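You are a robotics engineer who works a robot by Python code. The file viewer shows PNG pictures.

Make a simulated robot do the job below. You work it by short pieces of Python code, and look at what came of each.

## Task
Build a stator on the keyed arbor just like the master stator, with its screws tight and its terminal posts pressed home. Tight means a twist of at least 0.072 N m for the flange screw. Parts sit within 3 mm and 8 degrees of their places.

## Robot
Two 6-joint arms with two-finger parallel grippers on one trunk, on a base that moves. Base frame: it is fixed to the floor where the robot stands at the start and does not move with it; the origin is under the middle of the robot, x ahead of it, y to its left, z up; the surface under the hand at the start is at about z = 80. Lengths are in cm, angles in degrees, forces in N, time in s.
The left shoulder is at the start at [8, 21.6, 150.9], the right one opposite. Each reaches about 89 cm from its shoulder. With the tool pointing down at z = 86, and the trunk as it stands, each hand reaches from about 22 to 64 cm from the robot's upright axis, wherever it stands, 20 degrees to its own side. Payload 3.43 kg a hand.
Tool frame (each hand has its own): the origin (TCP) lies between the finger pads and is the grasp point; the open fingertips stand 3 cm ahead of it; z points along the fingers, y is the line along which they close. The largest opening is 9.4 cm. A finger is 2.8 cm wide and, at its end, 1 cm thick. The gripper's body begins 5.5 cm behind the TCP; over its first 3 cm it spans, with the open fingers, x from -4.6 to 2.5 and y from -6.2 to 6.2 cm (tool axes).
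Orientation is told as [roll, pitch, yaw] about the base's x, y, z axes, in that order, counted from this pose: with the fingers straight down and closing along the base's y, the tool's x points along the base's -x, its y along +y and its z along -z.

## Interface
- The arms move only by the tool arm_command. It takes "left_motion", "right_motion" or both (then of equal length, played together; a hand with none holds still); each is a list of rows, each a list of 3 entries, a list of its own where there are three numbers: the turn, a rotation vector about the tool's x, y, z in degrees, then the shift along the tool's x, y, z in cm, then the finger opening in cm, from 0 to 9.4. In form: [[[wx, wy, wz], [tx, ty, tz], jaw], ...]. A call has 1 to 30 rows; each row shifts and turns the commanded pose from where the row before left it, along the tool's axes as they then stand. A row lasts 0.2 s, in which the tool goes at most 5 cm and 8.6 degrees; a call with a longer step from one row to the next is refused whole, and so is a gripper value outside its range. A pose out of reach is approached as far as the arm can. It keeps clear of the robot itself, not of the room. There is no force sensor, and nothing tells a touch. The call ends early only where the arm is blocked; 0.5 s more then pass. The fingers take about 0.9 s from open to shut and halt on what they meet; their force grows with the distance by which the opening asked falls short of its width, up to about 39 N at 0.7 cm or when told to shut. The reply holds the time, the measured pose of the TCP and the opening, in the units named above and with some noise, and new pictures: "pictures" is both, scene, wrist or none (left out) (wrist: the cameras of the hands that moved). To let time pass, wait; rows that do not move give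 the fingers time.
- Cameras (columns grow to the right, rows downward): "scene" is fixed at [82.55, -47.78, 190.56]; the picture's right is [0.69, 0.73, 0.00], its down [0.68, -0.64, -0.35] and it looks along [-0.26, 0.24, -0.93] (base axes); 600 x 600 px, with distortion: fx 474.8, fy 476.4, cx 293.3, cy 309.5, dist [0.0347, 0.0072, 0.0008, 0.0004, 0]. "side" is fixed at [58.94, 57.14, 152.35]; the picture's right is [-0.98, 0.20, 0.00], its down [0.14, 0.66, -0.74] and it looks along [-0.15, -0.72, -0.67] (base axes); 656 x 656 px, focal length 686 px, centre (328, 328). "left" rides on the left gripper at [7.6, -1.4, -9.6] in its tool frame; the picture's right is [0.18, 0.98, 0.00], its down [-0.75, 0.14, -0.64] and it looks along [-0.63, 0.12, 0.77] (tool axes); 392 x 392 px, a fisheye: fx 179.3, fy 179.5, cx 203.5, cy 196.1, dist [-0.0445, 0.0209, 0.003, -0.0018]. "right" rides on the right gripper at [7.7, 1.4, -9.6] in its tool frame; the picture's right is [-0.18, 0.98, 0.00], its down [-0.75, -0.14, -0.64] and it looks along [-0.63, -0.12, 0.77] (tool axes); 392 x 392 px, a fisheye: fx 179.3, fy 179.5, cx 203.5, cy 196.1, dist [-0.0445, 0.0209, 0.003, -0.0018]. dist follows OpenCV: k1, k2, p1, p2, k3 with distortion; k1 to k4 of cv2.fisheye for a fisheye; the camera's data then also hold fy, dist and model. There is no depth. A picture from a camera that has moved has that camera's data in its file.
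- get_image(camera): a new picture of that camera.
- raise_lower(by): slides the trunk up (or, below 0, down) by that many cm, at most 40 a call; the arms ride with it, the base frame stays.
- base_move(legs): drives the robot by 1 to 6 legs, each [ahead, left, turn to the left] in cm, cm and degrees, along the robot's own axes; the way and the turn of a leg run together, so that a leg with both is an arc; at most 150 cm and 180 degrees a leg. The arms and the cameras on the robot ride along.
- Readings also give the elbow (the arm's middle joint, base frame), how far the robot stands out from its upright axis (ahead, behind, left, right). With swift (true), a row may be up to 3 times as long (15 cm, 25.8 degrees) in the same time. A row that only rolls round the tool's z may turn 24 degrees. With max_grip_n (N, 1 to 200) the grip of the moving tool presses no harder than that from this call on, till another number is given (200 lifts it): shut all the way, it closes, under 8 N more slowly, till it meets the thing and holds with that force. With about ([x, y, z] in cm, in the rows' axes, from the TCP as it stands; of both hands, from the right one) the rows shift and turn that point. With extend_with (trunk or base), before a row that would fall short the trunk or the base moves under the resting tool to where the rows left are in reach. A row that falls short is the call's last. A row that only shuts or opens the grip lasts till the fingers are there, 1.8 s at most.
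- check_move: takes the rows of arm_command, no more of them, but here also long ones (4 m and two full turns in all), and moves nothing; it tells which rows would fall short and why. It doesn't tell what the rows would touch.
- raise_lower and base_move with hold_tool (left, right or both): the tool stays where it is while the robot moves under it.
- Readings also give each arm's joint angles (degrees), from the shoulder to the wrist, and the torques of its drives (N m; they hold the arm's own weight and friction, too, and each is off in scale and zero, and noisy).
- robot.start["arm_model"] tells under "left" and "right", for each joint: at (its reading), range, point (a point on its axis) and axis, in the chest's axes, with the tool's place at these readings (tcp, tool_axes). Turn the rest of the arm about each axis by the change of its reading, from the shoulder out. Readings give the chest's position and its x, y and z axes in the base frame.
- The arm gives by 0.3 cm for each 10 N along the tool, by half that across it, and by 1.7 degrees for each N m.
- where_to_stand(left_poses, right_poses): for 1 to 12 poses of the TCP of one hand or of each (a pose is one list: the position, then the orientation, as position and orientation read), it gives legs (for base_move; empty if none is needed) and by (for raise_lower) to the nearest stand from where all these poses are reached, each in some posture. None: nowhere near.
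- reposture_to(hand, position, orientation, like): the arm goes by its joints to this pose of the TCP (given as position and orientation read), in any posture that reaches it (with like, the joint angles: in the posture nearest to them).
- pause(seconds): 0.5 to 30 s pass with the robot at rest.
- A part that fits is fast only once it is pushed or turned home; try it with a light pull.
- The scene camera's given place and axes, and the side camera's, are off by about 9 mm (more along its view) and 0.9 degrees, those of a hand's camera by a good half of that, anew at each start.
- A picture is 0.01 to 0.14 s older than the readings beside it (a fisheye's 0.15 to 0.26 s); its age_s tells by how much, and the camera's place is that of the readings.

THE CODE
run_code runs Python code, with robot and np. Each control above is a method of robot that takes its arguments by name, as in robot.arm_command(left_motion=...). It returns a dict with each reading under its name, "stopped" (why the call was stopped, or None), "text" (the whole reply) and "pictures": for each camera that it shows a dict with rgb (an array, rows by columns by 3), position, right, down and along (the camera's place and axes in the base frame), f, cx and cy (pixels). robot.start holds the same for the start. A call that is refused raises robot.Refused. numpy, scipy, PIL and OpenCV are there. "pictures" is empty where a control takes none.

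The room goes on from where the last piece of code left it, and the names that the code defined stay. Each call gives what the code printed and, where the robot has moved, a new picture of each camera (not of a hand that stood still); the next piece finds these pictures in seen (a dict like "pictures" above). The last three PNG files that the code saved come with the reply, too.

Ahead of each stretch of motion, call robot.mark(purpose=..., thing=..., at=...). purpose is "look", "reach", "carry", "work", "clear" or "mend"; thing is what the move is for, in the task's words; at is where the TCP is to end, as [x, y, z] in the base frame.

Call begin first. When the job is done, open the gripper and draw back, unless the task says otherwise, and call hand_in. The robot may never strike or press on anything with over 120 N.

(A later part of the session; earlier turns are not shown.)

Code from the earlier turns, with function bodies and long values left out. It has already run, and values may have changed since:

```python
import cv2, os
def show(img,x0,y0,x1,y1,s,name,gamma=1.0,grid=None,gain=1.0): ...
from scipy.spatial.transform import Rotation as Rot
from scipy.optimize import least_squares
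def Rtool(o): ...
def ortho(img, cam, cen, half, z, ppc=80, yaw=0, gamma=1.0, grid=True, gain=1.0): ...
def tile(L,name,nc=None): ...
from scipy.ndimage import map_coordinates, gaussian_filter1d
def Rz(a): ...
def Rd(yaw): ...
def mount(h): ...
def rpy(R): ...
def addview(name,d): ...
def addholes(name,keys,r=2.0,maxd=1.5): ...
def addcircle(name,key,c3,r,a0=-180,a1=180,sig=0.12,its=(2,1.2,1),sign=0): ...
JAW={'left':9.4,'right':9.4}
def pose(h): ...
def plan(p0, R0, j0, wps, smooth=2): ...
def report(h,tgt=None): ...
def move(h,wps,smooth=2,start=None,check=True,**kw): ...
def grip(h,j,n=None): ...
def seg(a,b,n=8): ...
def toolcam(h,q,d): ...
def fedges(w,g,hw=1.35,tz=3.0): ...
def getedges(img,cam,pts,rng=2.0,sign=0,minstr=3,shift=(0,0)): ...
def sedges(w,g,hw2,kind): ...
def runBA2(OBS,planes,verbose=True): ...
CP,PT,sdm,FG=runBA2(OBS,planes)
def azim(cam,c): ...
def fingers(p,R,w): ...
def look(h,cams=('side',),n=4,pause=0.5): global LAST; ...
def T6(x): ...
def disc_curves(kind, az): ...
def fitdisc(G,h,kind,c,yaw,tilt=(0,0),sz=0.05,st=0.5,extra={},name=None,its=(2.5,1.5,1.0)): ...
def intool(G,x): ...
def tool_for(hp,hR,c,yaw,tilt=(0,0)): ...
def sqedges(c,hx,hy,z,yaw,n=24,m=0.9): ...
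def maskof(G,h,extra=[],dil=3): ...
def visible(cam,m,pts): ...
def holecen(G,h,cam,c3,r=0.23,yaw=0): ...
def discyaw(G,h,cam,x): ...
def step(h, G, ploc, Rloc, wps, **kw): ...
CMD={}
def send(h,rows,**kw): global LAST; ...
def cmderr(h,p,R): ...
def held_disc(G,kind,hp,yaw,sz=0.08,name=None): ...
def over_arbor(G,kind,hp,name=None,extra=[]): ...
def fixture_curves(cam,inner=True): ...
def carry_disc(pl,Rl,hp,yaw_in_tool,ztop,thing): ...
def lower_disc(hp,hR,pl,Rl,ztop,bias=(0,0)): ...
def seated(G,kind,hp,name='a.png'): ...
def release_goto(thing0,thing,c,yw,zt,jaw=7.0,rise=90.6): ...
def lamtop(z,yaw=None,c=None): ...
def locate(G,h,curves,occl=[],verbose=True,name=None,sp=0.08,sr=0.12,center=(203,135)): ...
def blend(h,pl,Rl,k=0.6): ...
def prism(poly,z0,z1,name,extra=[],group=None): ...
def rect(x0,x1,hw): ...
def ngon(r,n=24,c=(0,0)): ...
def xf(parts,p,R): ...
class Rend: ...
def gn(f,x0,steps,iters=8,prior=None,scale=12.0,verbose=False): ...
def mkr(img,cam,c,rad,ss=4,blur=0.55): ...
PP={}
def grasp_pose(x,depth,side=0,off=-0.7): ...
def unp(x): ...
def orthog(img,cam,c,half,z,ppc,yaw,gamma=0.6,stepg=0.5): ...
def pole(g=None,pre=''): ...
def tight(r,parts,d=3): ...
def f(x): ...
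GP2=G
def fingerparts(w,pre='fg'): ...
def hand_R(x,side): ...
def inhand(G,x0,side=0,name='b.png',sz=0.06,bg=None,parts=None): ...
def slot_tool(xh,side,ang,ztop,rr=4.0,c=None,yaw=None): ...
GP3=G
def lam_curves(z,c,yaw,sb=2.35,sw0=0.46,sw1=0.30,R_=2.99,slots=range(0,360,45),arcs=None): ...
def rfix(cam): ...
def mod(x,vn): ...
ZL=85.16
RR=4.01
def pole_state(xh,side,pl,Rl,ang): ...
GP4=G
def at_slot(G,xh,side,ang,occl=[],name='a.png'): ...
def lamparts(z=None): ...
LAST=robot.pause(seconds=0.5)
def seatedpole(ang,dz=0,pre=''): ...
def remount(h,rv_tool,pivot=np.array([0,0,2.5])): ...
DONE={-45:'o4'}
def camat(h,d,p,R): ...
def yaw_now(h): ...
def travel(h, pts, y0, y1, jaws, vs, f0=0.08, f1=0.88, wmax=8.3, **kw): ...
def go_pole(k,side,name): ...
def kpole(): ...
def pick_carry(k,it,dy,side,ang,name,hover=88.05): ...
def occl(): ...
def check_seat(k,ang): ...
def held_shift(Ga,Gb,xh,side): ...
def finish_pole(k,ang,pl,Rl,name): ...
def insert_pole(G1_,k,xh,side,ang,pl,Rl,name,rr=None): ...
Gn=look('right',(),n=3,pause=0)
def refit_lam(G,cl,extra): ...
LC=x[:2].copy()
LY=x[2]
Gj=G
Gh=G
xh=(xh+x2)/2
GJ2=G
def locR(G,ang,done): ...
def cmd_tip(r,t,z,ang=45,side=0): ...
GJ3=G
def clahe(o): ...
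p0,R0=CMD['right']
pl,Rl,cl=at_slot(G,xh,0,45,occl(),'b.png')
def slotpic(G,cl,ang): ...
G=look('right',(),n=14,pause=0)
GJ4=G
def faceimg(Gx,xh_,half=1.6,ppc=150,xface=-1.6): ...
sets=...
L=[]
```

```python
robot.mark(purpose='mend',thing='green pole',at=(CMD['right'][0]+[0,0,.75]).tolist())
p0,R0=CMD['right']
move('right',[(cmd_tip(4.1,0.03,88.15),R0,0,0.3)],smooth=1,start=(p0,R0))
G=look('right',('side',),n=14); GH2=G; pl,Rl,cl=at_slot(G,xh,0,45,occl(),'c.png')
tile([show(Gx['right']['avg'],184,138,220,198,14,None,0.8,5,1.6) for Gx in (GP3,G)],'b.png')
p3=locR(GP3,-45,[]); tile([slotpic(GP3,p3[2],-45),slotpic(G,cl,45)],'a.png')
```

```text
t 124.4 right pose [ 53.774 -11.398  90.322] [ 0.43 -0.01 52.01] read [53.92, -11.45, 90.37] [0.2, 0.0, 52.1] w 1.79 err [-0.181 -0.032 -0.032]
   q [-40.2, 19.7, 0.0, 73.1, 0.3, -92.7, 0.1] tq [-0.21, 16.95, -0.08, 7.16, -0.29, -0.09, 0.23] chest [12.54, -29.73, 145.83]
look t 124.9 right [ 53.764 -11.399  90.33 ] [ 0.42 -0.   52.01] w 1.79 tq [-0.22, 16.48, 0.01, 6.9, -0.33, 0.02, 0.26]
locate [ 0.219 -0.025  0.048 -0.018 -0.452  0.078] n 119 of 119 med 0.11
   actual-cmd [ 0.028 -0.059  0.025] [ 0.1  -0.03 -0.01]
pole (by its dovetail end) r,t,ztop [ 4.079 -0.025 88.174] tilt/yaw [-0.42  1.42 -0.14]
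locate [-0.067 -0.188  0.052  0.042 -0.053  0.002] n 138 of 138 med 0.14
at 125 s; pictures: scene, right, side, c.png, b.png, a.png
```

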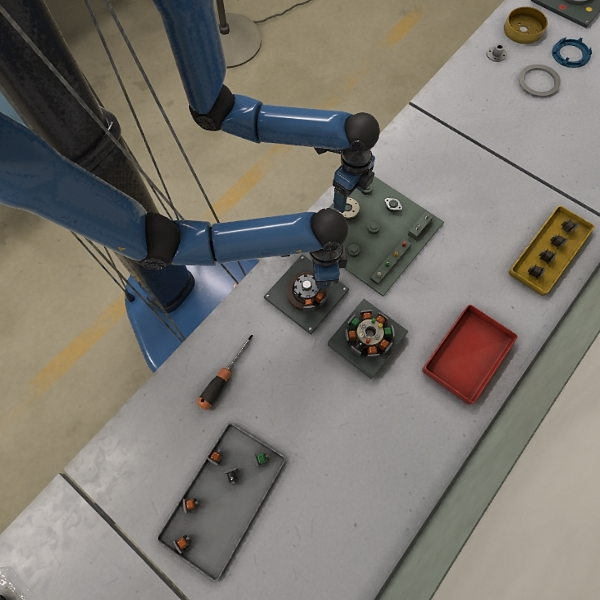

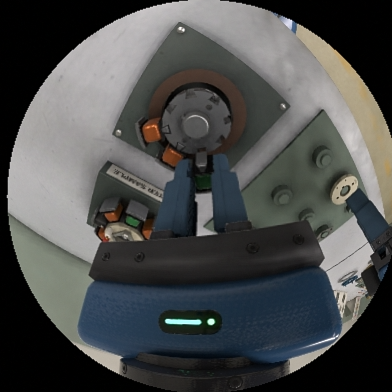

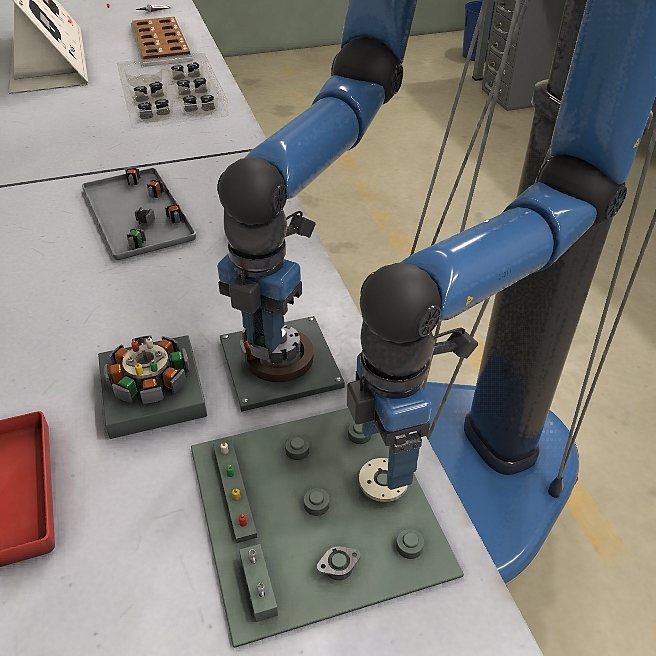

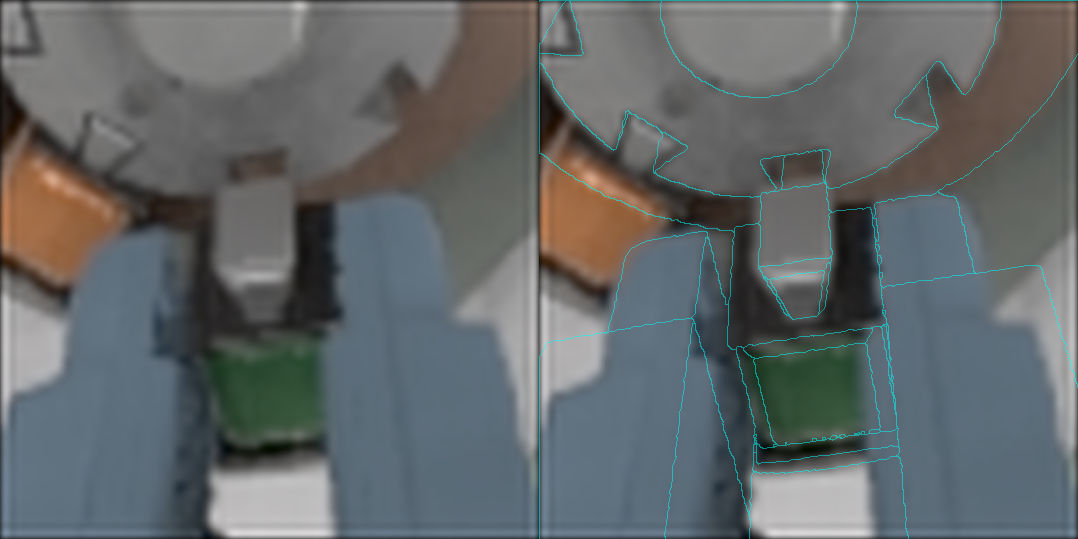

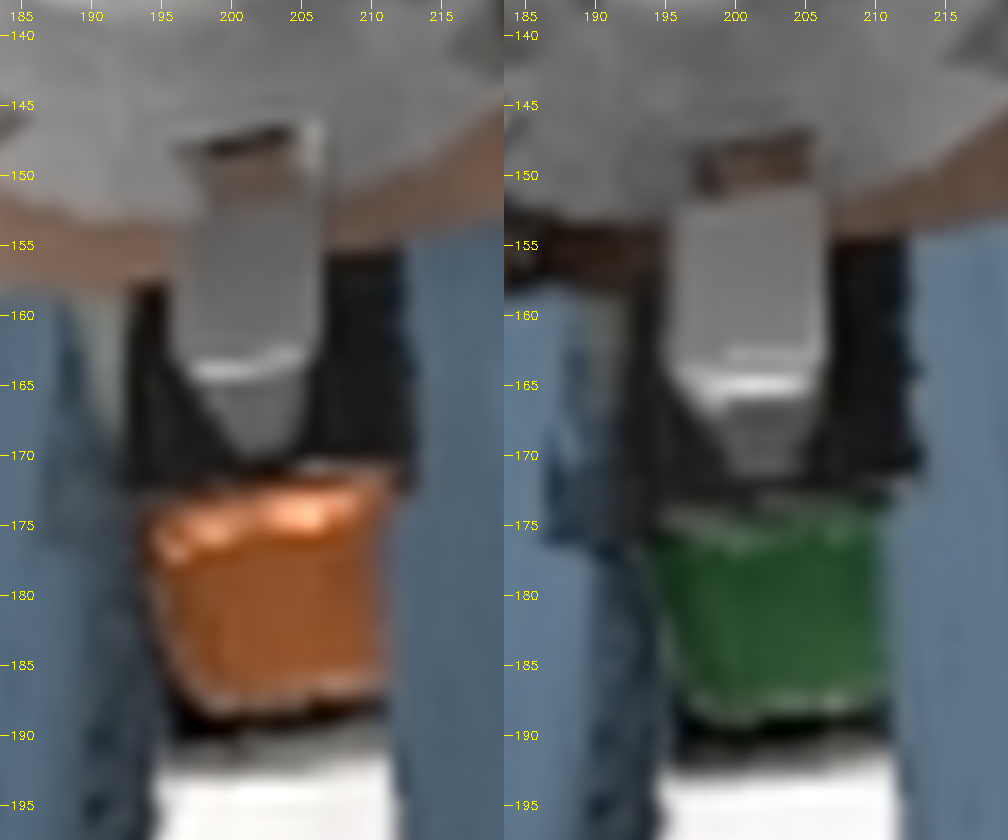

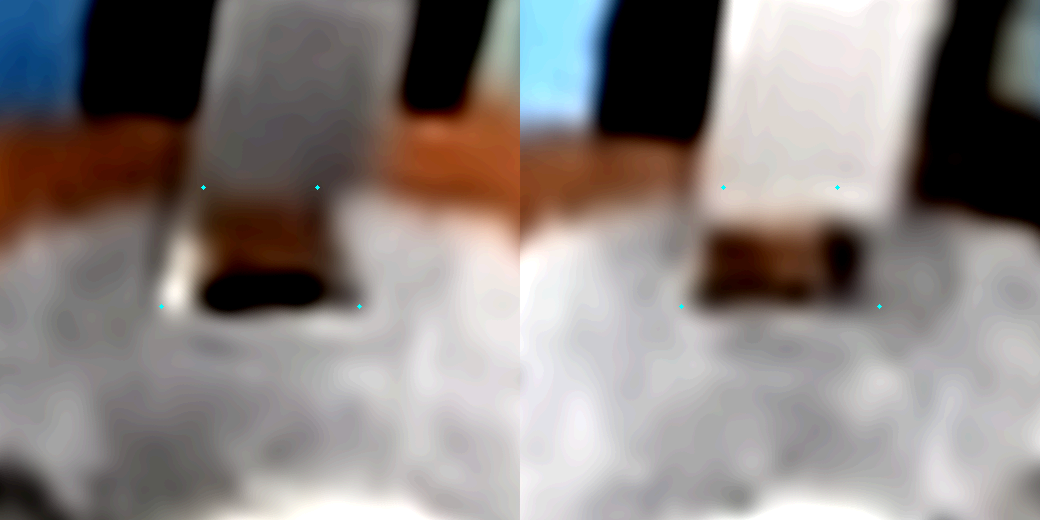

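```python
tc=toolcam('right',CP['right'],G['right'])
x_ref=np.array([-0.594,-0.019,2.269,0,0,0.])
fp={'flange top':[-0.93,0,0],'flange bottom':[-0.93,0.7,-2.68],'band':[-1.55,0,-0.33],'dov bottom':[-1.58,0,-2.3],'outer flange':[0.89,0,-0.03],'shoe edge':[1.38,0,-0.28]}
def vpix(x): return tc.proj(np.array(list(fp.values()))@hand_R(x,0).T+x[:3])
uv=vpix(x_ref); print(uv)
for nm,Gx in (('o4',GP3),('o4 tray',GP2),('o2',Gn),('g',GH2)):
    g=Gx['right']['avg'].mean(2); out=[]
    for xc in (202,209.5):
        col=np.mean([map_coordinates(g,[np.arange(148,197,1.0)-0.16*dx,np.full(49,xc+dx)],order=1) for dx in ((-2,-1,0,1,2) if xc==202 else (-.7,0,.7))],0); out.append(col)
    print(nm); print(np.round(out[0]).astype(int)); print(np.round(out[1][:14]).astype(int))
```

```text
[[202.359 171.907]
 [209.818 155.192]
 [200.93  163.249]
 [201.    152.046]
 [206.232 189.318]
 [207.118 191.854]]
o4
[ 25  37  40  39  43  47  48  49  49  50  52  53  53  55  61  75  79  52  47  47  44  36  20  11  21  53  79  76  51  41  42  44  44  44  45  45  45  45  48
  49  36  12  21  43  62 105 154 156 155]
[54 55 52 44 38 39 40 33 12  9 10  9  8  8]
o4 tray
[70 70 68 65 59 54 55 56 58 59 60 60 61 62 69 79 60 38 35 36 34 28 16  9 18 52 67 58 45 42 44 45 45 45 46 46 47 47 50 52 39 12 19 50 68 81 92 92 93]
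[68 62 56 52 48 46 45 36  8  6  7  7  7  8]
o2
[ 51  50  50  50  51  53  51  48  49  50  51  51  51  52  55  60  64  81  60  42  38  37  34  26  11   7  15  26  34  38  35  36  39  41  42  44  45  45  45
  47  56  62  20   5  23  46  74 109 115]
[56 56 54 50 48 46 42 36 32 31 25 11  4  4]
g
[ 26  27  29  42  55  59  58  59  60  60  61  62  63  65  72  84  92 117  71  41  37  39  37  33  18  20  24  28  32  25  20  20  21  23  24  25  25  25  25
  32  34  16   4  17  42  91 143 157 155]
[54 52 51 44 37 36 29  9  7  7  8  7  7  7]
at 125 s; pictures: none, as the robot has not moved
```

```python
pts=np.array([[-1.55,0,-0.33],[-0.93,0,-0.28],[-0.93,0.7,-2.68],[0.89,0,-0.03],[1.38,0,-0.28],[-1.58,0,-2.3]]); obs=np.array([1.25,1.9,-1.05,0.8,0.2,-0.6]); sg=np.array([.25,.3,.15,.15,.15,.4])
def vv(x): return tc.proj(pts@hand_R(x,0).T+x[:3])[:,1]
def f(d):
    x=x_ref+[d[0],0,d[1],0,0,d[2]]; return np.r_[(vv(x)-vv(x_ref)-obs)/sg,(d[1]+0.02)/0.05]
res=least_squares(f,[0,0,0]); print(res.x,res.fun)
xg=x_ref+[res.x[0],0,res.x[1],0,0,res.x[2]]; xg[1]=-0.02
print('old',); pole_state(xh,0,pl,Rl,45); print('new'); pole_state(xg,0,pl,Rl,45)
for nm,Gx,ang,done,x_ in [('p1 in',GP4,-45,[],x_ref),('jam1',Gj,45,[-45,0],xg),('stuck',GJ2,45,[-45,0],xg),('left',GJ3,45,[-45,0],xg),('last',GJ4,45,[-45,0],xg)]:
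    a,b,c=locR(Gx,ang,done); print(nm); pole_state(x_,0,a,b,ang)
```

```text
[-0.029 -0.129  5.047] [ 1.998 -1.403  1.414 -1.517 -0.988  0.787 -2.171]
old
pole (by its dovetail end) r,t,ztop [ 4.079 -0.025 88.174] tilt/yaw [-0.42  1.42 -0.14]
new
pole (by its dovetail end) r,t,ztop [ 3.932 -0.016 88.357] tilt/yaw [0.05 4.78 0.81]
locate [ 0.044 -0.064  0.105  0.058 -0.069  0.01 ] n 141 of 141 med 0.15
p1 in
pole (by its dovetail end) r,t,ztop [ 4.002 -0.054 87.163] tilt/yaw [0.06 0.02 0.48]
locate [ 0.063 -0.068  0.241  0.002 -0.483  0.005] n 123 of 124 med 0.14
jam1
pole (by its dovetail end) r,t,ztop [ 4.022 -0.006 87.73 ] tilt/yaw [-0.08  4.44  0.78]
locate [ 0.051 -0.013  0.209 -0.045 -0.379  0.094] n 122 of 122 med 0.12
stuck
pole (by its dovetail end) r,t,ztop [ 3.914 -0.006 87.71 ] tilt/yaw [-0.01  4.69  0.8 ]
locate [ 0.256 -0.04   0.012 -0.062 -0.313  0.089] n 119 of 119 med 0.12
left
pole (by its dovetail end) r,t,ztop [ 3.831 -0.157 87.733] tilt/yaw [-0.02  4.76  0.79]
locate [ 0.088 -0.007  0.055  0.025 -0.35   0.007] n 124 of 124 med 0.12
last
pole (by its dovetail end) r,t,ztop [ 3.951  0.033 87.72 ] tilt/yaw [0.12 4.85 0.83]
at 125 s; pictures: none, as the robot has not moved
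```

```python
remount('right',-Rd(-38.3).T@np.array([0.255,-0.24,0])); remount('left',-Rd(6).T@np.array([0.18,-0.12,0]))
QW=Rot.from_rotvec(np.radians([0.23,-0.15,0])).as_matrix()
tc=toolcam('right',CP['right'],G['right'])
def f(d):
    x=x_ref+[d[0],0,d[1],0,0,d[2]]; fb=(hand_R(x,0)@[-0.93,0,-2.68]+x[:3])[2]
    return np.r_[(vv(x)-vv(x_ref)-obs)/sg,(fb-4.58)/0.015]
res=least_squares(f,[0,0,0]); print(res.x,res.fun)
xg=x_ref+[res.x[0],0,res.x[1],0,0,res.x[2]]; xg[1]=-0.02; print(xg)
for nm,Gx,ang,done,x_ in [('p1 in',GP4,-45,[],x_ref),('jam1',Gj,45,[-45,0],xg),('last',GJ4,45,[-45,0],xg),('now',GH2,45,[-45,0],xg)]:
    pl,Rl,cl=locR(Gx,ang,done); print(nm); pole_state(x_,0,pl,Rl,ang)
xh=xg
def slot_tool2(xh,side,ang,ztop,rr,t=0,fixtilt=1.0):
    Rp=Rz(LY+ang); pp=np.r_[LC,ztop]+Rp@[rr,t,0]; x=np.array(xh); x[4]=0; x[5]*=fixtilt; R=Rp@hand_R(x,side).T
    tip=np.array([-1.3,0,-2.4]); return pp+Rp@tip-R@(xh[:3]+hand_R(xh,side)@tip),R
CMD['right']=(pl,Rl)
pt,Rt=slot_tool2(xh,0,45,88.0,4.04,-0.02); print(pt,rpy(Rt))
robot.mark(purpose='mend',thing='green pole',at=pt.tolist())
move('right',[(pt+[0,0,.15],Rt,0,0.3,2.0),(pt,Rt,0,0.3)],smooth=1,start=CMD['right'])
G=look('right',('side',),n=8); GH3=G; pl,Rl,cl=at_slot(G,xh,0,45,occl(),'c.png')
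```

```text
right [-0.032 -0.076 -0.318 -0.343  0.208 -0.233]
left [ 0.358  0.448  0.26  -0.047  0.45  -0.086]
[ 0.076 -0.28   4.898] [ 1.269 -1.686  0.008 -0.37   0.381  0.121 -0.045]
[-0.518 -0.02   1.989  0.     0.     4.898]
locate [ 0.044 -0.065  0.104  0.251 -0.249  0.004] n 143 of 143 med 0.14
p1 in
pole (by its dovetail end) r,t,ztop [ 4.004 -0.033 87.162] tilt/yaw [ 0.32 -0.01  0.47]
locate [ 0.081 -0.052  0.229  0.089 -0.188  0.   ] n 125 of 125 med 0.14
jam1
pole (by its dovetail end) r,t,ztop [ 3.936  0.01  87.866] tilt/yaw [0.21 4.4  0.8 ]
locate [ 0.095 -0.008  0.052  0.198 -0.118  0.   ] n 124 of 124 med 0.14
last
pole (by its dovetail end) r,t,ztop [ 3.853  0.047 87.865] tilt/yaw [0.41 4.71 0.84]
locate [ 0.226 -0.013  0.043  0.1   -0.214  0.069] n 122 of 122 med 0.12
now
pole (by its dovetail end) r,t,ztop [ 3.841  0.005 88.501] tilt/yaw [0.31 4.68 0.82]
[ 53.906 -11.541  89.937] [ 0.    -4.898 51.29 ]
t 126.1 right pose [ 53.903 -11.416  89.903] [-0.07 -4.58 51.11] read [53.78, -11.6, 89.85] [-0.1, -4.7, 51.1] w 1.79 err [-0.002  0.125 -0.034]
   q [-40.4, 16.5, 0.0, 76.8, -0.2, -88.7, 1.2] tq [-0.27, 15.71, -0.06, 6.98, -0.35, 0.15, 0.3] chest [12.53, -29.72, 145.83]
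look t 126.6 right [ 53.903 -11.417  89.902] [-0.06 -4.57 51.1 ] w 1.79 tq [-0.29, 15.67, -0.16, 7.04, -0.34, 0.1, 0.26]
locate [ 0.002 -0.145  0.055  0.169 -0.134  0.079] n 121 of 121 med 0.1
   actual-cmd [-0.001 -0.021  0.019] [-0.12  0.02 -0.11]
pole (by its dovetail end) r,t,ztop [ 4.015 -0.036 88.02 ] tilt/yaw [-0.06  0.11 -0.11]
at 127 s; pictures: scene, right, side, c.png
```

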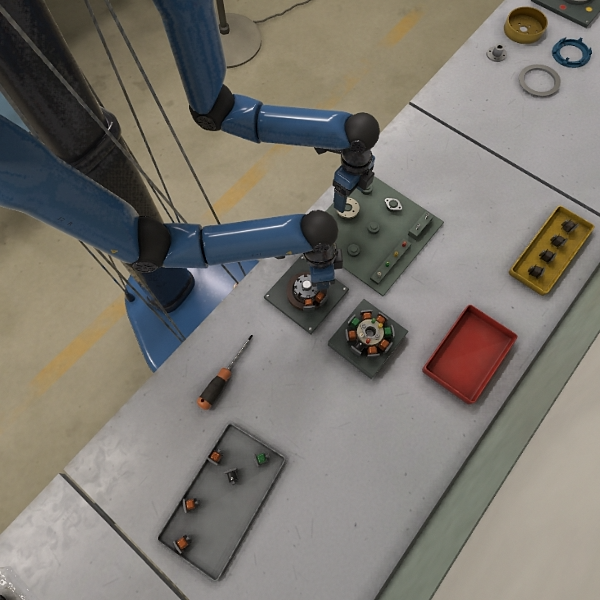

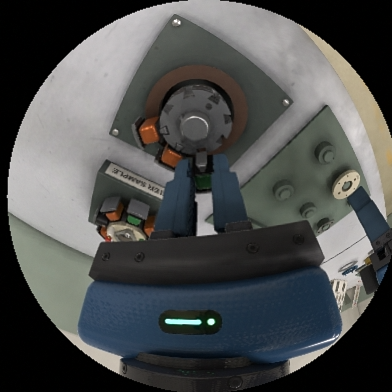

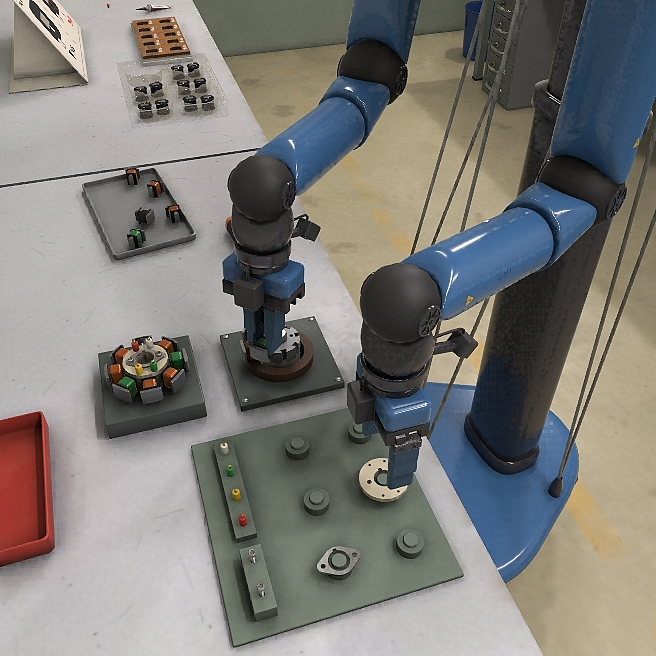

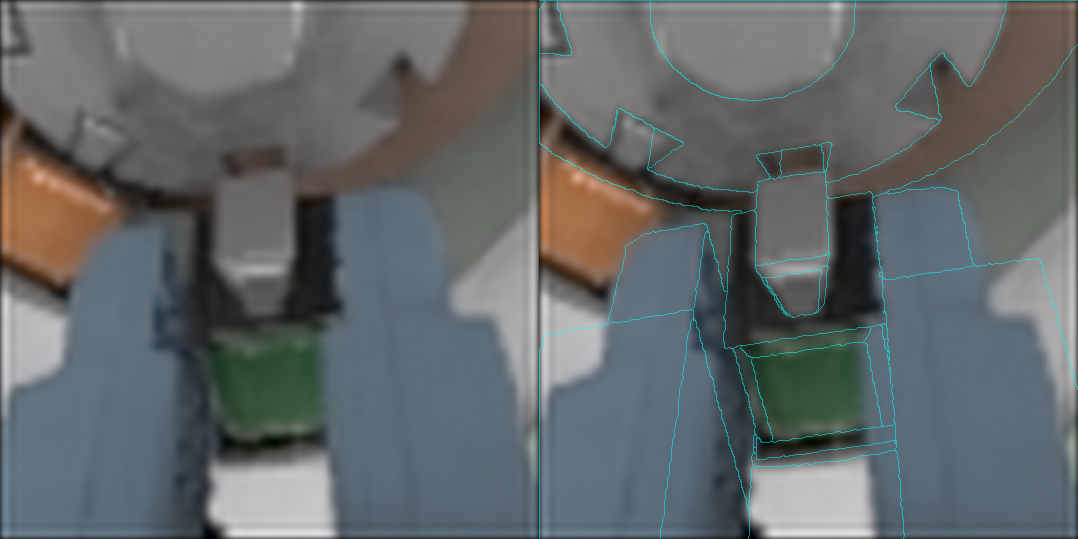

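```python
robot.mark(purpose='carry',thing='green pole',at=[*CMD['right'][0][:2],88.65])
p0,R0=blend('right',pl,Rl,0.6)
move('right',[(cmd_tip(4.06,-0.02,87.92),R0,0,0.15),(cmd_tip(4.06,-0.02,87.1),R0,0,0.2)],smooth=1,start=(p0,R0))
G=look('right',(),n=4); pl,Rl,cl=at_slot(G,xh,0,45,occl(),'b.png'); ez=(pl-CMD['right'][0])[2]; sh=held_shift(GH3,G,xh,0)
```

```text
t 128.4 right pose [ 53.92  -11.467  88.939] [-0.02 -4.56 51.17] read [53.84, -11.44, 88.93] [-0.1, -4.6, 51.1] w 1.79 err [-0.     0.053 -0.098]
   q [-40.4, 16.8, 0.0, 74.8, -0.2, -87.0, 1.3] tq [-0.62, 16.25, -0.06, 6.98, -0.35, 0.2, 0.29] chest [12.53, -29.72, 145.83]
look t 128.9 right [ 53.922 -11.455  88.951] [-0.02 -4.57 51.17] w 1.79 tq [-0.04, 15.67, -0.06, 7.13, -0.34, 0.11, 0.27]
locate [ 0.019  0.002  0.132  0.132 -0.123 -0.018] n 123 of 125 med 0.11
   actual-cmd [0.021 0.067 0.047] [-0.06  0.05 -0.07]
pole (by its dovetail end) r,t,ztop [ 4.12   0.006 87.148] tilt/yaw [-0.04  0.14 -0.14]
held shift px 0.0 mismatch 0.002
at 129 s; pictures: scene, right, side, b.png
```

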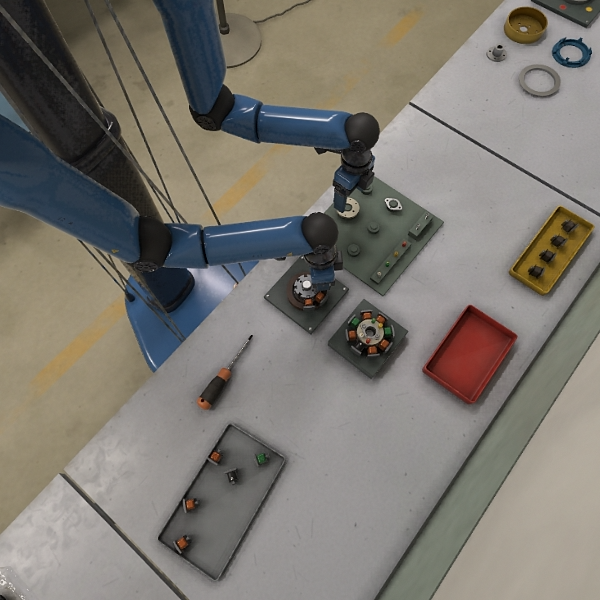

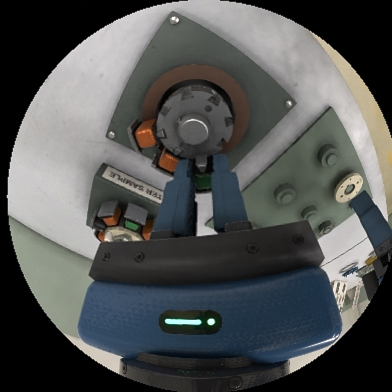

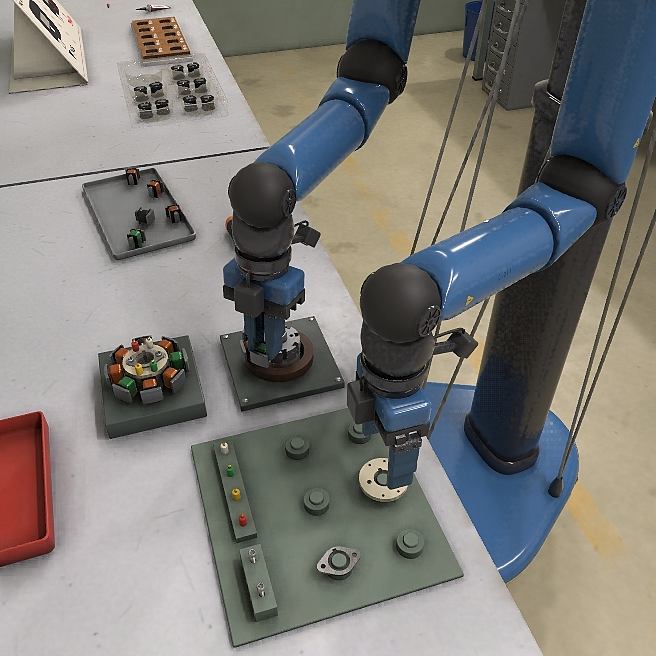

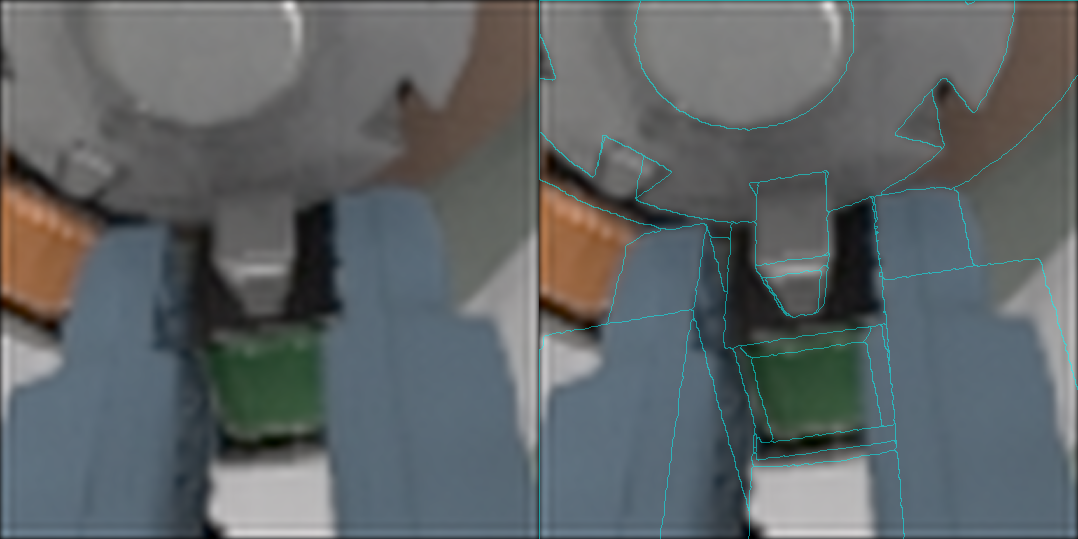

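```python
p0,R0=blend('right',pl,Rl,0.6); pt=cmd_tip(4.05,-0.01,87); pt[2]=88.55
move('right',[(pt,R0,0,0.25)],smooth=1,start=(p0,R0))
robot.mark(purpose='clear',thing='green pole',at=pt.tolist())
grip('right',2.7); G=check_seat('g2',45)
```

```text
t 129.8 right pose [ 53.877 -11.388  88.533] [-0.07 -4.58 51.18] read [53.78, -11.56, 88.48] [-0.1, -4.6, 51.1] w 1.79 err [-0.031  0.131 -0.017]
   q [-40.3, 16.8, 0.0, 74.0, -0.2, -86.2, 1.2] tq [-0.76, 15.77, -0.15, 6.51, -0.34, 0.32, 0.29] chest [12.52, -29.73, 145.84]
t 130.6 right pose [ 53.875 -11.367  88.533] [-0.15 -4.56 51.19] read [53.78, -11.53, 88.48] [-0.1, -4.6, 51.1] w 2.66 
   q [-40.3, 16.9, 0.0, 73.9, -0.2, -86.2, 1.2] tq [0.05, 14.58, 0.05, 6.91, -0.33, 0.13, 0.26] chest [12.51, -29.73, 145.83]
look t 131.1 right [ 53.875 -11.364  88.535] [-0.14 -4.58 51.19] w 2.66 tq [-0.1, 14.6, -0.14, 6.65, -0.38, 0.09, 0.27]
locate [ 0.093 -0.151  0.065  0.069 -0.108 -0.058] n 118 of 120 med 0.11
   actual-cmd [0.059 0.004 0.05 ] [-0.15 -0.06 -0.06]
seat dz 0.0 [7.22 7.1  7.03 7.06 7.11 7.11 7.08 7.13 7.16 7.22 7.25 7.26 7.27 7.21 7.19]
at 131 s; pictures: scene, right, side, a.png
```

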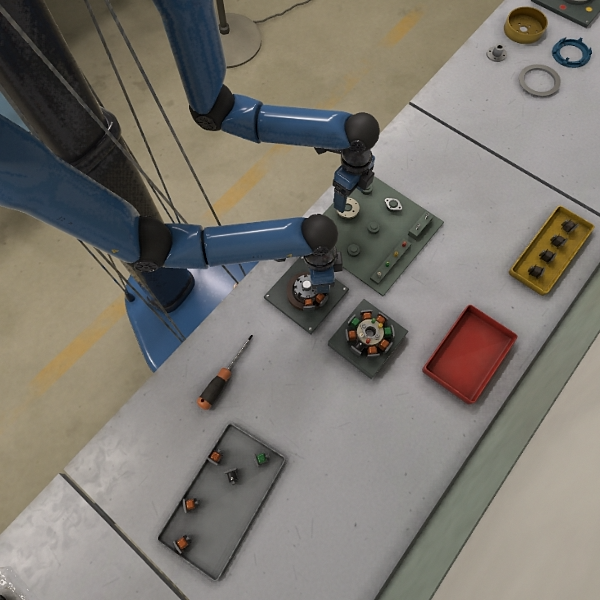

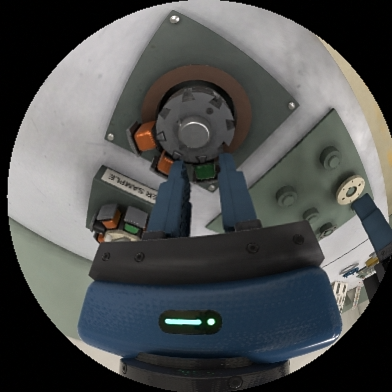

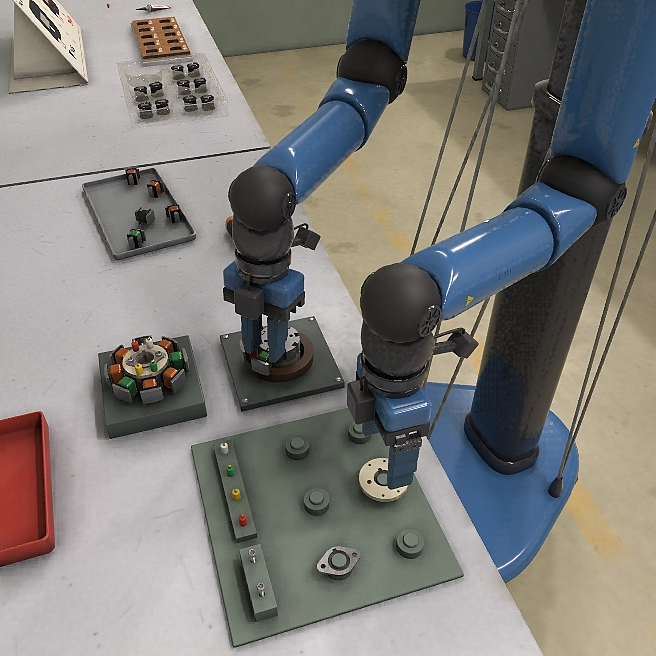

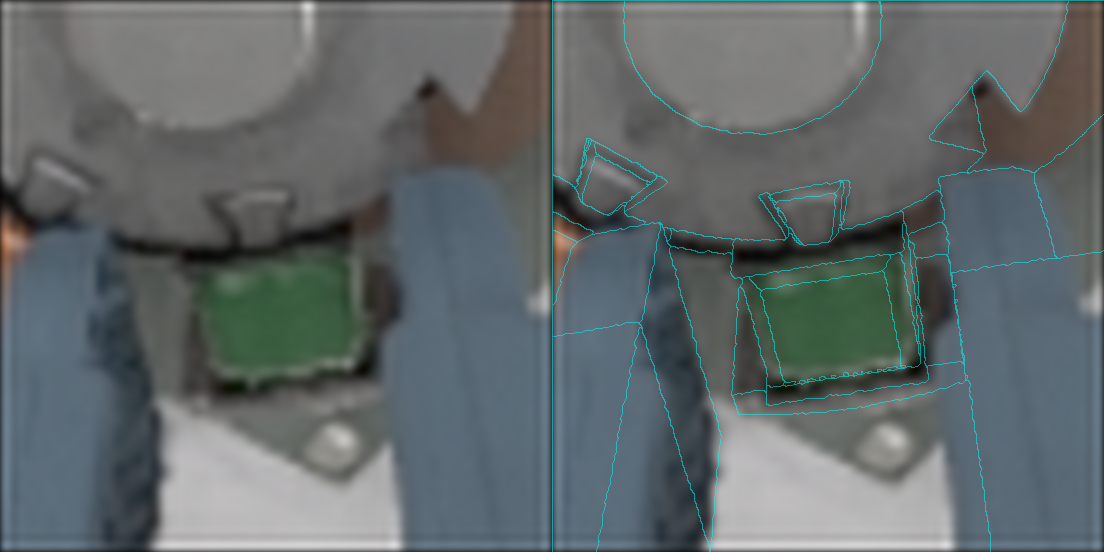

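```python
def believed(h,G=None):
    p=np.array(LAST[h+'_position']); R=Rtool(LAST[h+'_orientation'])
    if G is not None:
        p=(p+G['p'])/2; R=Rot.from_rotvec(0.5*Rot.from_matrix(G['R']@R.T).as_rotvec()).as_matrix()@R
    return p,R
def blend(h,pl,Rl,k=0.6,G=None):
    p,R=CMD[h]; Rb=believed(h,G)[1]
    CMD[h]=(p+k*(pl-p),Rot.from_rotvec(0.4*Rot.from_matrix(Rb@R.T).as_rotvec()).as_matrix()@R); return CMD[h]
CMD['right']=(CMD['right'][0]+[0.03,0,0.02],Rtool([-0.1,-4.6,51.15]))
ZOFF=0.08
def go_pole(k,side,name):
    x=PP[k]; pg,_=grasp_pose(x,-0.8,off=-0.6); y1=x[3]+side; y1=(y1+185)%360-185
    robot.mark(purpose='reach',thing=name,at=(pg-[0,0,1.6]).tolist())
    p0=CMD['right'][0]; d=pg-p0; d[2]=0; d/=np.linalg.norm(d)
    travel('right',[np.r_[p0[:2],90.6],np.r_[(p0+4*d)[:2],91.6],pg-3*d+[0,0,3],pg+[0,0,1.2],pg],yaw_now('right'),y1,[None,None,3.2,3.2,3.2],[1.3,3.0,4.6,2.6,1.0])
    G=look('right',('side',),n=6); pb,Rb=believed('right',G); pb=pb+[0,0,ZOFF]; cmderr('right',pb,Rb); p,R=blend('right',pb,Rb,0.6,G); cam=camat('right',G['right'],p,R)
    P_=pole() if k!='k' else kpole()
    r=mkr(G['right']['avg'],cam,x[:3]-[0,0,1.2],2.5,5,0.35); r.base=r.labels(xf(fingerparts(G['w']),p,R)); mk=lambda y:xf(P_,np.r_[y[:2],83.11],Rz(y[2]))
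    y=x[[0,1,3]]; best=min((np.abs(r.resid(mk(y+[a,b,0]))).sum(),a,b) for a in(-.2,0,.2) for b in(-.2,0,.2)); y=y+[best[1],best[2],0]
    y,c=gn(lambda y:r.resid(mk(y)),y,[.04,.04,1.5],scale=6,verbose=True); r.lines=True; tile(r.pic(mk(y),9,0.6),'a.png')
    it=R.T@(np.r_[y[:2],83.11]-p); dy=(y[2]+side-rpy(R)[2]+180)%360-180; print('pole',y,'was',x,'in tool',it,'dyaw',dy); return G,it,dy
def pick_carry(k,it,dy,side,ang,name,hover=88.2):
    want=np.array([-0.6 if side==0 else 0.6,0,2.2]); p0,R0=CMD['right']; Rt=Rz(dy)@R0; pt=p0+R0@it-Rt@want
    pa,_=move('right',[(pt+[0,0,0.9],Rt,2.9,0.8),(pt,Rt,2.7,0.9)],smooth=1,start=(p0,R0)); za=LAST['right_position'][2]
    grip('right',0.0,15)
    G=look('right',(),n=6); globals()['GGRIP']=G
    if not 1.6<G['w']<2.0: raise RuntimeError('grip width %s'%G['w'])
    zs=np.array([pa[2],za,G['p'][2],LAST['right_position'][2]])+ZOFF; zh=(zs.sum()+pt[2])/5-83.11; print('hand z',zs,pt[2],'-> in hand',zh)
    xh=inhand(G,[want[0],0,zh,0,0,0],side,sz=0.012,parts=kpole() if k=='k' else None)
    pt,Rt=slot_tool(xh,side,ang,hover,RR+0.06,LC,LY); y1=rpy(Rt)[2]; y1=(y1+125)%360-125
    robot.mark(purpose='carry',thing=name,at=pt.tolist())
    p0=CMD['right'][0]; d=p0-pt; d[2]=0; d/=np.linalg.norm(d); zt=pt[2]+1.7
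    travel('right',[p0+[0,0,3.3],np.r_[(p0-3*d)[:2],91.2],np.r_[(pt+5*d)[:2],zt+.3],np.r_[pt[:2],zt-.2],pt],yaw_now('right'),y1,[0]*5,[1.6,3.3,4.6,2.6,0.8])
    G=look('right',('side',),n=6); return G,xh
G,it,dy=go_pole('g1',180,'green pole')
```

```text
t 134.5 right pose [ 72.852 -47.865  86.869] [-0.02 -0.21 67.04] read [72.87, -47.89, 86.84] [0.1, -0.3, 66.9] w 3.21 err [ 0.067  0.04  -0.041]
   q [10.7, 21.3, 0.0, 64.4, 0.3, -85.5, -65.7] tq [-0.21, 16.39, -0.11, 7.02, -0.34, 0.04, 0.22] chest [12.54, -29.74, 145.83]
look t 135.0 right [ 72.836 -47.847  86.879] [-0.04 -0.21 67.02] w 3.21 tq [-0.34, 16.29, -0.22, 6.83, -0.36, 0.0, 0.29]
   actual-cmd [0.058 0.046 0.035] [ 0.23 -0.12  0.41]
gn it 1 rms 10.97
pole [  72.358  -48.44  -113.972] was [  72.547  -48.455   83.11  -113.449] in tool [0.707 0.202 3.82 ] dyaw -0.6872356044227104
at 135 s; pictures: scene, right, side, a.png
```

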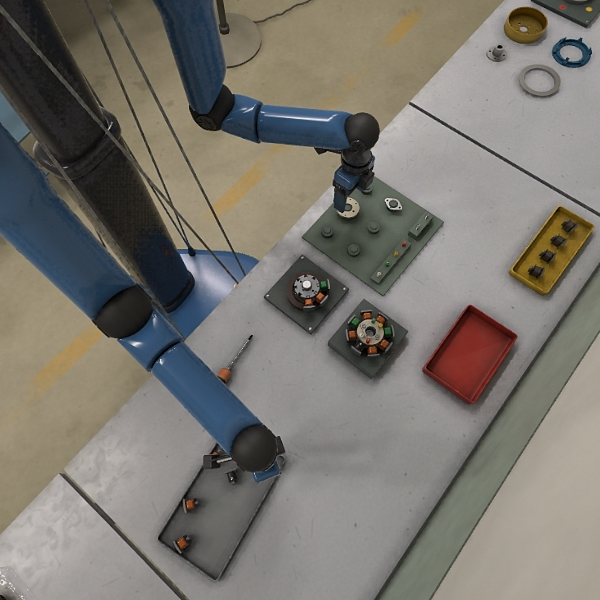

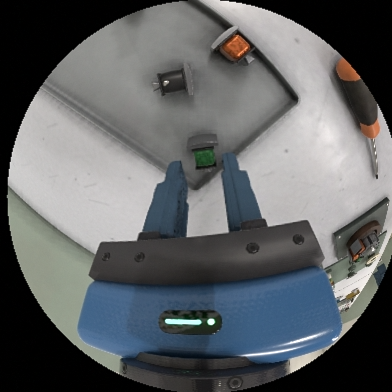

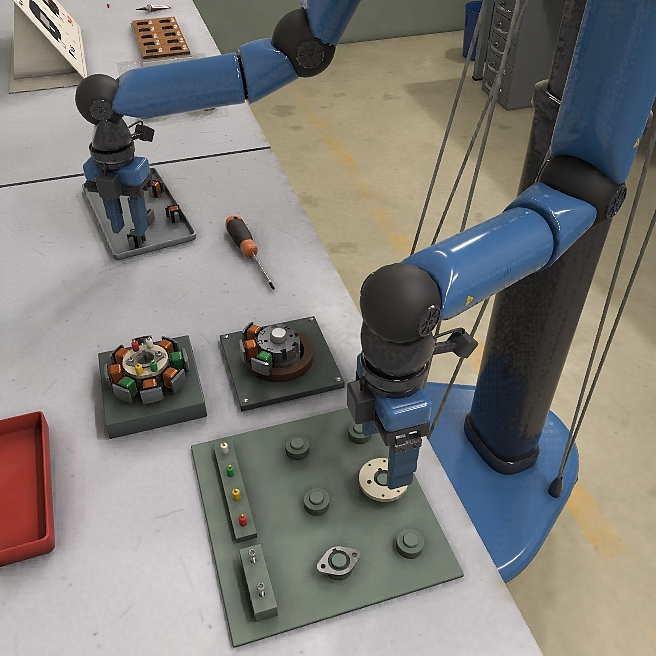

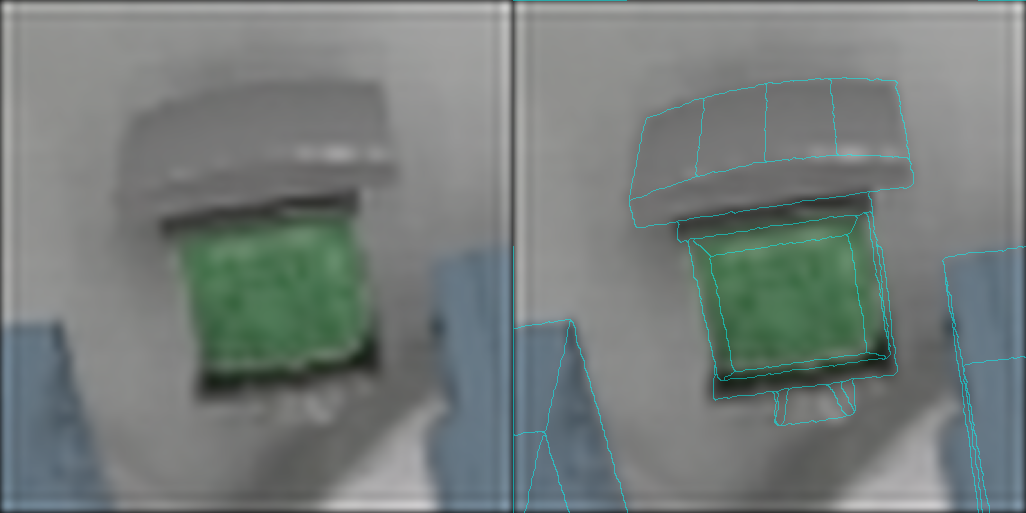

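```python
import inspect
print(CMD['right'][0], yaw_now('right'), JAW, it, dy, DONE)
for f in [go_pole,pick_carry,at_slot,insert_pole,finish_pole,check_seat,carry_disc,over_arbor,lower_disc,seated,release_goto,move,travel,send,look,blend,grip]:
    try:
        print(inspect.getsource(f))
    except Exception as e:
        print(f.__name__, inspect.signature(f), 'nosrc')
```

```text
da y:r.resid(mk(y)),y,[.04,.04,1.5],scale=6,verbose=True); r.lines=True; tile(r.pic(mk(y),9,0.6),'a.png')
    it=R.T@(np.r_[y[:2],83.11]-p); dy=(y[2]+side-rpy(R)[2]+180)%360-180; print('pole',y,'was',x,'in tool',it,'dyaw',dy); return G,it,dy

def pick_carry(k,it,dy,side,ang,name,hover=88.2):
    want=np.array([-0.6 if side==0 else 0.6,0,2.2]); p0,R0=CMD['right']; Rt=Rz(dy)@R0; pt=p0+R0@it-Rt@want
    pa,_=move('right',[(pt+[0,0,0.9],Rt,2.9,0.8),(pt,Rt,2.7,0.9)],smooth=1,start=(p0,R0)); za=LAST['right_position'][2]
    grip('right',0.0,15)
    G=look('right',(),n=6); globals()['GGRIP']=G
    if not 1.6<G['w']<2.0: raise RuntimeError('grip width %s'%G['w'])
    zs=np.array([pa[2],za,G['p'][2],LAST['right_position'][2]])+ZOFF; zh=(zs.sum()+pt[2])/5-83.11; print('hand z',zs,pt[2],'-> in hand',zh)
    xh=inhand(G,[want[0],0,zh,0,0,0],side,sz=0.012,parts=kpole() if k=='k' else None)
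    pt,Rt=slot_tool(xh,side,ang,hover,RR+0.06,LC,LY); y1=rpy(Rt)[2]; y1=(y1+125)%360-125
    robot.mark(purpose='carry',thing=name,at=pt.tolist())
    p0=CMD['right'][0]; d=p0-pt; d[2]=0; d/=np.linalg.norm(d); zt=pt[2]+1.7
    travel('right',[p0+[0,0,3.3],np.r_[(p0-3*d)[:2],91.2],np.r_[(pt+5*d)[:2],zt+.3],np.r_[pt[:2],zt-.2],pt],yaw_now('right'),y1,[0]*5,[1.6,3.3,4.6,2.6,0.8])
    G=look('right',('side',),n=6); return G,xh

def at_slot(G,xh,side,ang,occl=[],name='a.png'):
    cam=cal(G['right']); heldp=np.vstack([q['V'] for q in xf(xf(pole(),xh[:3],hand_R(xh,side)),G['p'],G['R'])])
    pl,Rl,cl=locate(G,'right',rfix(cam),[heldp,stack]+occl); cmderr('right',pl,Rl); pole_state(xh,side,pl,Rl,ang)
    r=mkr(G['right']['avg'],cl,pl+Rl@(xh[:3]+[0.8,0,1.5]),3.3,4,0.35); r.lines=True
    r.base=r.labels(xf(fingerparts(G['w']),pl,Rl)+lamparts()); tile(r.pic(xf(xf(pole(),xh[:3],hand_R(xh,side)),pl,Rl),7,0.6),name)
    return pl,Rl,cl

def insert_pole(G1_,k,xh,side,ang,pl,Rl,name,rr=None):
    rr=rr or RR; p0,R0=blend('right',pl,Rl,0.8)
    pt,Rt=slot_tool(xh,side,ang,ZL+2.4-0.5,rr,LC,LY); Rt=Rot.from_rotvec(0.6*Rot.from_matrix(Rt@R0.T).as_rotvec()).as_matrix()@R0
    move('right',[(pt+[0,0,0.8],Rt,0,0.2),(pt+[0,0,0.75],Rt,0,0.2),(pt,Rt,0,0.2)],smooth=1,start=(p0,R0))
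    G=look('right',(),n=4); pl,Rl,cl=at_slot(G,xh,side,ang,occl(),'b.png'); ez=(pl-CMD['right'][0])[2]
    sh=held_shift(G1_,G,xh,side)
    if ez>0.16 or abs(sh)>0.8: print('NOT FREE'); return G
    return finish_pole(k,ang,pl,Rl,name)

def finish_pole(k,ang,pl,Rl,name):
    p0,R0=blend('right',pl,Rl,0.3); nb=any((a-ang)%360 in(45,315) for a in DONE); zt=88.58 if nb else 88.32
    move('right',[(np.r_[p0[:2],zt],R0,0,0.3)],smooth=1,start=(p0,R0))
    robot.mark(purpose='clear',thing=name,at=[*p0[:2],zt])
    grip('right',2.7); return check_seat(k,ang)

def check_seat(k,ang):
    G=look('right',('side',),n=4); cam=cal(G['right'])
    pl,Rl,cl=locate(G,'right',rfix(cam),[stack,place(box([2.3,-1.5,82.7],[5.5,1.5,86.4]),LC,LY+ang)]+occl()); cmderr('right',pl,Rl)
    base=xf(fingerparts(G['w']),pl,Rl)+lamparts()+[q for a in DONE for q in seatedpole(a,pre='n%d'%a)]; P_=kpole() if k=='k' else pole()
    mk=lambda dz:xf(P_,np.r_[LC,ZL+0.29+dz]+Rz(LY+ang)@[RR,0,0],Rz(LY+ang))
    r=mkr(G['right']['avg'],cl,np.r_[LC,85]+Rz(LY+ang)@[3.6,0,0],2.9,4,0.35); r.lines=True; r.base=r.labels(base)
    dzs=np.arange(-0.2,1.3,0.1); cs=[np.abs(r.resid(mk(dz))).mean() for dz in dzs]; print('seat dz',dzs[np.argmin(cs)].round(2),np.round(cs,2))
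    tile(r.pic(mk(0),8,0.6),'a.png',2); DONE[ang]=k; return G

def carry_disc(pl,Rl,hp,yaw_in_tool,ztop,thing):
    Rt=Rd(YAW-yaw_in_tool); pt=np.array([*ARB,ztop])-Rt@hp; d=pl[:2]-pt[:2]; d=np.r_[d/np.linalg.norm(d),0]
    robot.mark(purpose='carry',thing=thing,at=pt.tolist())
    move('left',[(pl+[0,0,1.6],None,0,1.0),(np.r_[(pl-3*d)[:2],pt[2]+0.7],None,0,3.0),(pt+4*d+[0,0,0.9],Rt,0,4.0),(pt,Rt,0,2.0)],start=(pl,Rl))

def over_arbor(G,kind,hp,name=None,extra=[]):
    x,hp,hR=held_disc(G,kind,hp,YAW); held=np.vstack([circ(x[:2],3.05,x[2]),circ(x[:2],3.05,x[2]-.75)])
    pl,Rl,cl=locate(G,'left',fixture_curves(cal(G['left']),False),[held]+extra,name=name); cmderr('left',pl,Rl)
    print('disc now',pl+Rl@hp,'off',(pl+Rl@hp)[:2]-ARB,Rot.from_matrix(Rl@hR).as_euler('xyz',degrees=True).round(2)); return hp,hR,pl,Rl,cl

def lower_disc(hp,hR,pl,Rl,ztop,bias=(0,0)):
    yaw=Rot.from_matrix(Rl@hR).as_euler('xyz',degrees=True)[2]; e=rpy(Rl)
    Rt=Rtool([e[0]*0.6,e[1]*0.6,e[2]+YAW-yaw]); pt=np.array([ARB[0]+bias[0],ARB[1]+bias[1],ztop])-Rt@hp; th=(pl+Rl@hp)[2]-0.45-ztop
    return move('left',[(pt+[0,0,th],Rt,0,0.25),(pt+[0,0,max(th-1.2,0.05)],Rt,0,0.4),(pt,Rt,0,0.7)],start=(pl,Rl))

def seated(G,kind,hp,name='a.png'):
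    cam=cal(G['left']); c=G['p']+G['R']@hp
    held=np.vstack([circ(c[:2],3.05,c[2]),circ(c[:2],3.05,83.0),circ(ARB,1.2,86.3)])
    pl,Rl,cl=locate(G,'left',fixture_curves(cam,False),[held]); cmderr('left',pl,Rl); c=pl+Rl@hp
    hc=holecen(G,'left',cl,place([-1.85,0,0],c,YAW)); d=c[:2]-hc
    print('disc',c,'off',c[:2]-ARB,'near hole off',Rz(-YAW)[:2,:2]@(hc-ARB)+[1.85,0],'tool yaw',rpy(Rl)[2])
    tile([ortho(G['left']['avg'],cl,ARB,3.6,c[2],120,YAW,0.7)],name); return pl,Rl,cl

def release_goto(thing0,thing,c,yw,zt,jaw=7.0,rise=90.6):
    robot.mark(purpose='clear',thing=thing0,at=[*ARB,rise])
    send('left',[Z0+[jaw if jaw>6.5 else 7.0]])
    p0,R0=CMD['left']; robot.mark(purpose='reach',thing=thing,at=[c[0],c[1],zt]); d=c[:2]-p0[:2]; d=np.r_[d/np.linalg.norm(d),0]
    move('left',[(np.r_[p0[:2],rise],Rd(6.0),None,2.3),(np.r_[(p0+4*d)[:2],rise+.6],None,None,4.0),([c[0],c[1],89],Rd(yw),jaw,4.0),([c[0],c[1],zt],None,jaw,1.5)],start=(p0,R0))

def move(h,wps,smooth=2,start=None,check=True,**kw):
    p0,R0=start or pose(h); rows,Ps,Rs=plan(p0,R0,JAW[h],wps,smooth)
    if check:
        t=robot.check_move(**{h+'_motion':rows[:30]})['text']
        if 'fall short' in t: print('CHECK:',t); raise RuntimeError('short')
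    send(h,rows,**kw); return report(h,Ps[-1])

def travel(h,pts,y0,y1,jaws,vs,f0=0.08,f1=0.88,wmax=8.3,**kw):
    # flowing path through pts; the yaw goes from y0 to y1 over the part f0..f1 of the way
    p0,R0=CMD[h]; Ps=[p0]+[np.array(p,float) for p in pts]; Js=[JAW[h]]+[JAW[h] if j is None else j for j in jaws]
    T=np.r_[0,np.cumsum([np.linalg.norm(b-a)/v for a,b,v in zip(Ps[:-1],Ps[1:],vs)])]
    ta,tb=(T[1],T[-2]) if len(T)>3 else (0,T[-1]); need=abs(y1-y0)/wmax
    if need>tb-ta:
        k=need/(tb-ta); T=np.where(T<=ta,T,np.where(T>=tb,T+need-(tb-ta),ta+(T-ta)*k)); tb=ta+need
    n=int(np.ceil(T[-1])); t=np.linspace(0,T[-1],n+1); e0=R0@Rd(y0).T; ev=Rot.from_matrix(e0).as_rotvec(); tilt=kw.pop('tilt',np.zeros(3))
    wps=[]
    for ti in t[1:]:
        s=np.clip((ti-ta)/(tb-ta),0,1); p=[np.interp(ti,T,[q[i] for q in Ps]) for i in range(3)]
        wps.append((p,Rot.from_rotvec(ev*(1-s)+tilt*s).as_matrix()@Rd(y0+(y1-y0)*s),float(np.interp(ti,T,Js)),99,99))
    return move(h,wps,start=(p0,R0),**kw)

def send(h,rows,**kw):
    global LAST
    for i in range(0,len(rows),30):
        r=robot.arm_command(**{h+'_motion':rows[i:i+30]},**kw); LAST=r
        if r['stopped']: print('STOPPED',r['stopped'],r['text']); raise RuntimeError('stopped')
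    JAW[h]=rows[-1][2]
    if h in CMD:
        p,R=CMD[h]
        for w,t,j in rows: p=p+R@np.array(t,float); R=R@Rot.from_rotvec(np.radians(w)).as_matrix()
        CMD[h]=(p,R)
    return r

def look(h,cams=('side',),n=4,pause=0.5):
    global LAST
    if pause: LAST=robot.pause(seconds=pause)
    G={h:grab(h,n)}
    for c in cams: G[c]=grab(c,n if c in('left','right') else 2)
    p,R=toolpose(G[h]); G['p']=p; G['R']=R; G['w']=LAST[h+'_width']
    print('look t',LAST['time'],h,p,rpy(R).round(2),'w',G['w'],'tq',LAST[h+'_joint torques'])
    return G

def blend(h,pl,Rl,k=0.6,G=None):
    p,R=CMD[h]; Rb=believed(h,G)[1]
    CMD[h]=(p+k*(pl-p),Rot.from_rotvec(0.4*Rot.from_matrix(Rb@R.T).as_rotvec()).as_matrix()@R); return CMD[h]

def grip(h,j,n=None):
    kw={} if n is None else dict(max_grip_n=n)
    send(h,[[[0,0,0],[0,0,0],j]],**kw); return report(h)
at 135 s; pictures: none, as the robot has not moved
```

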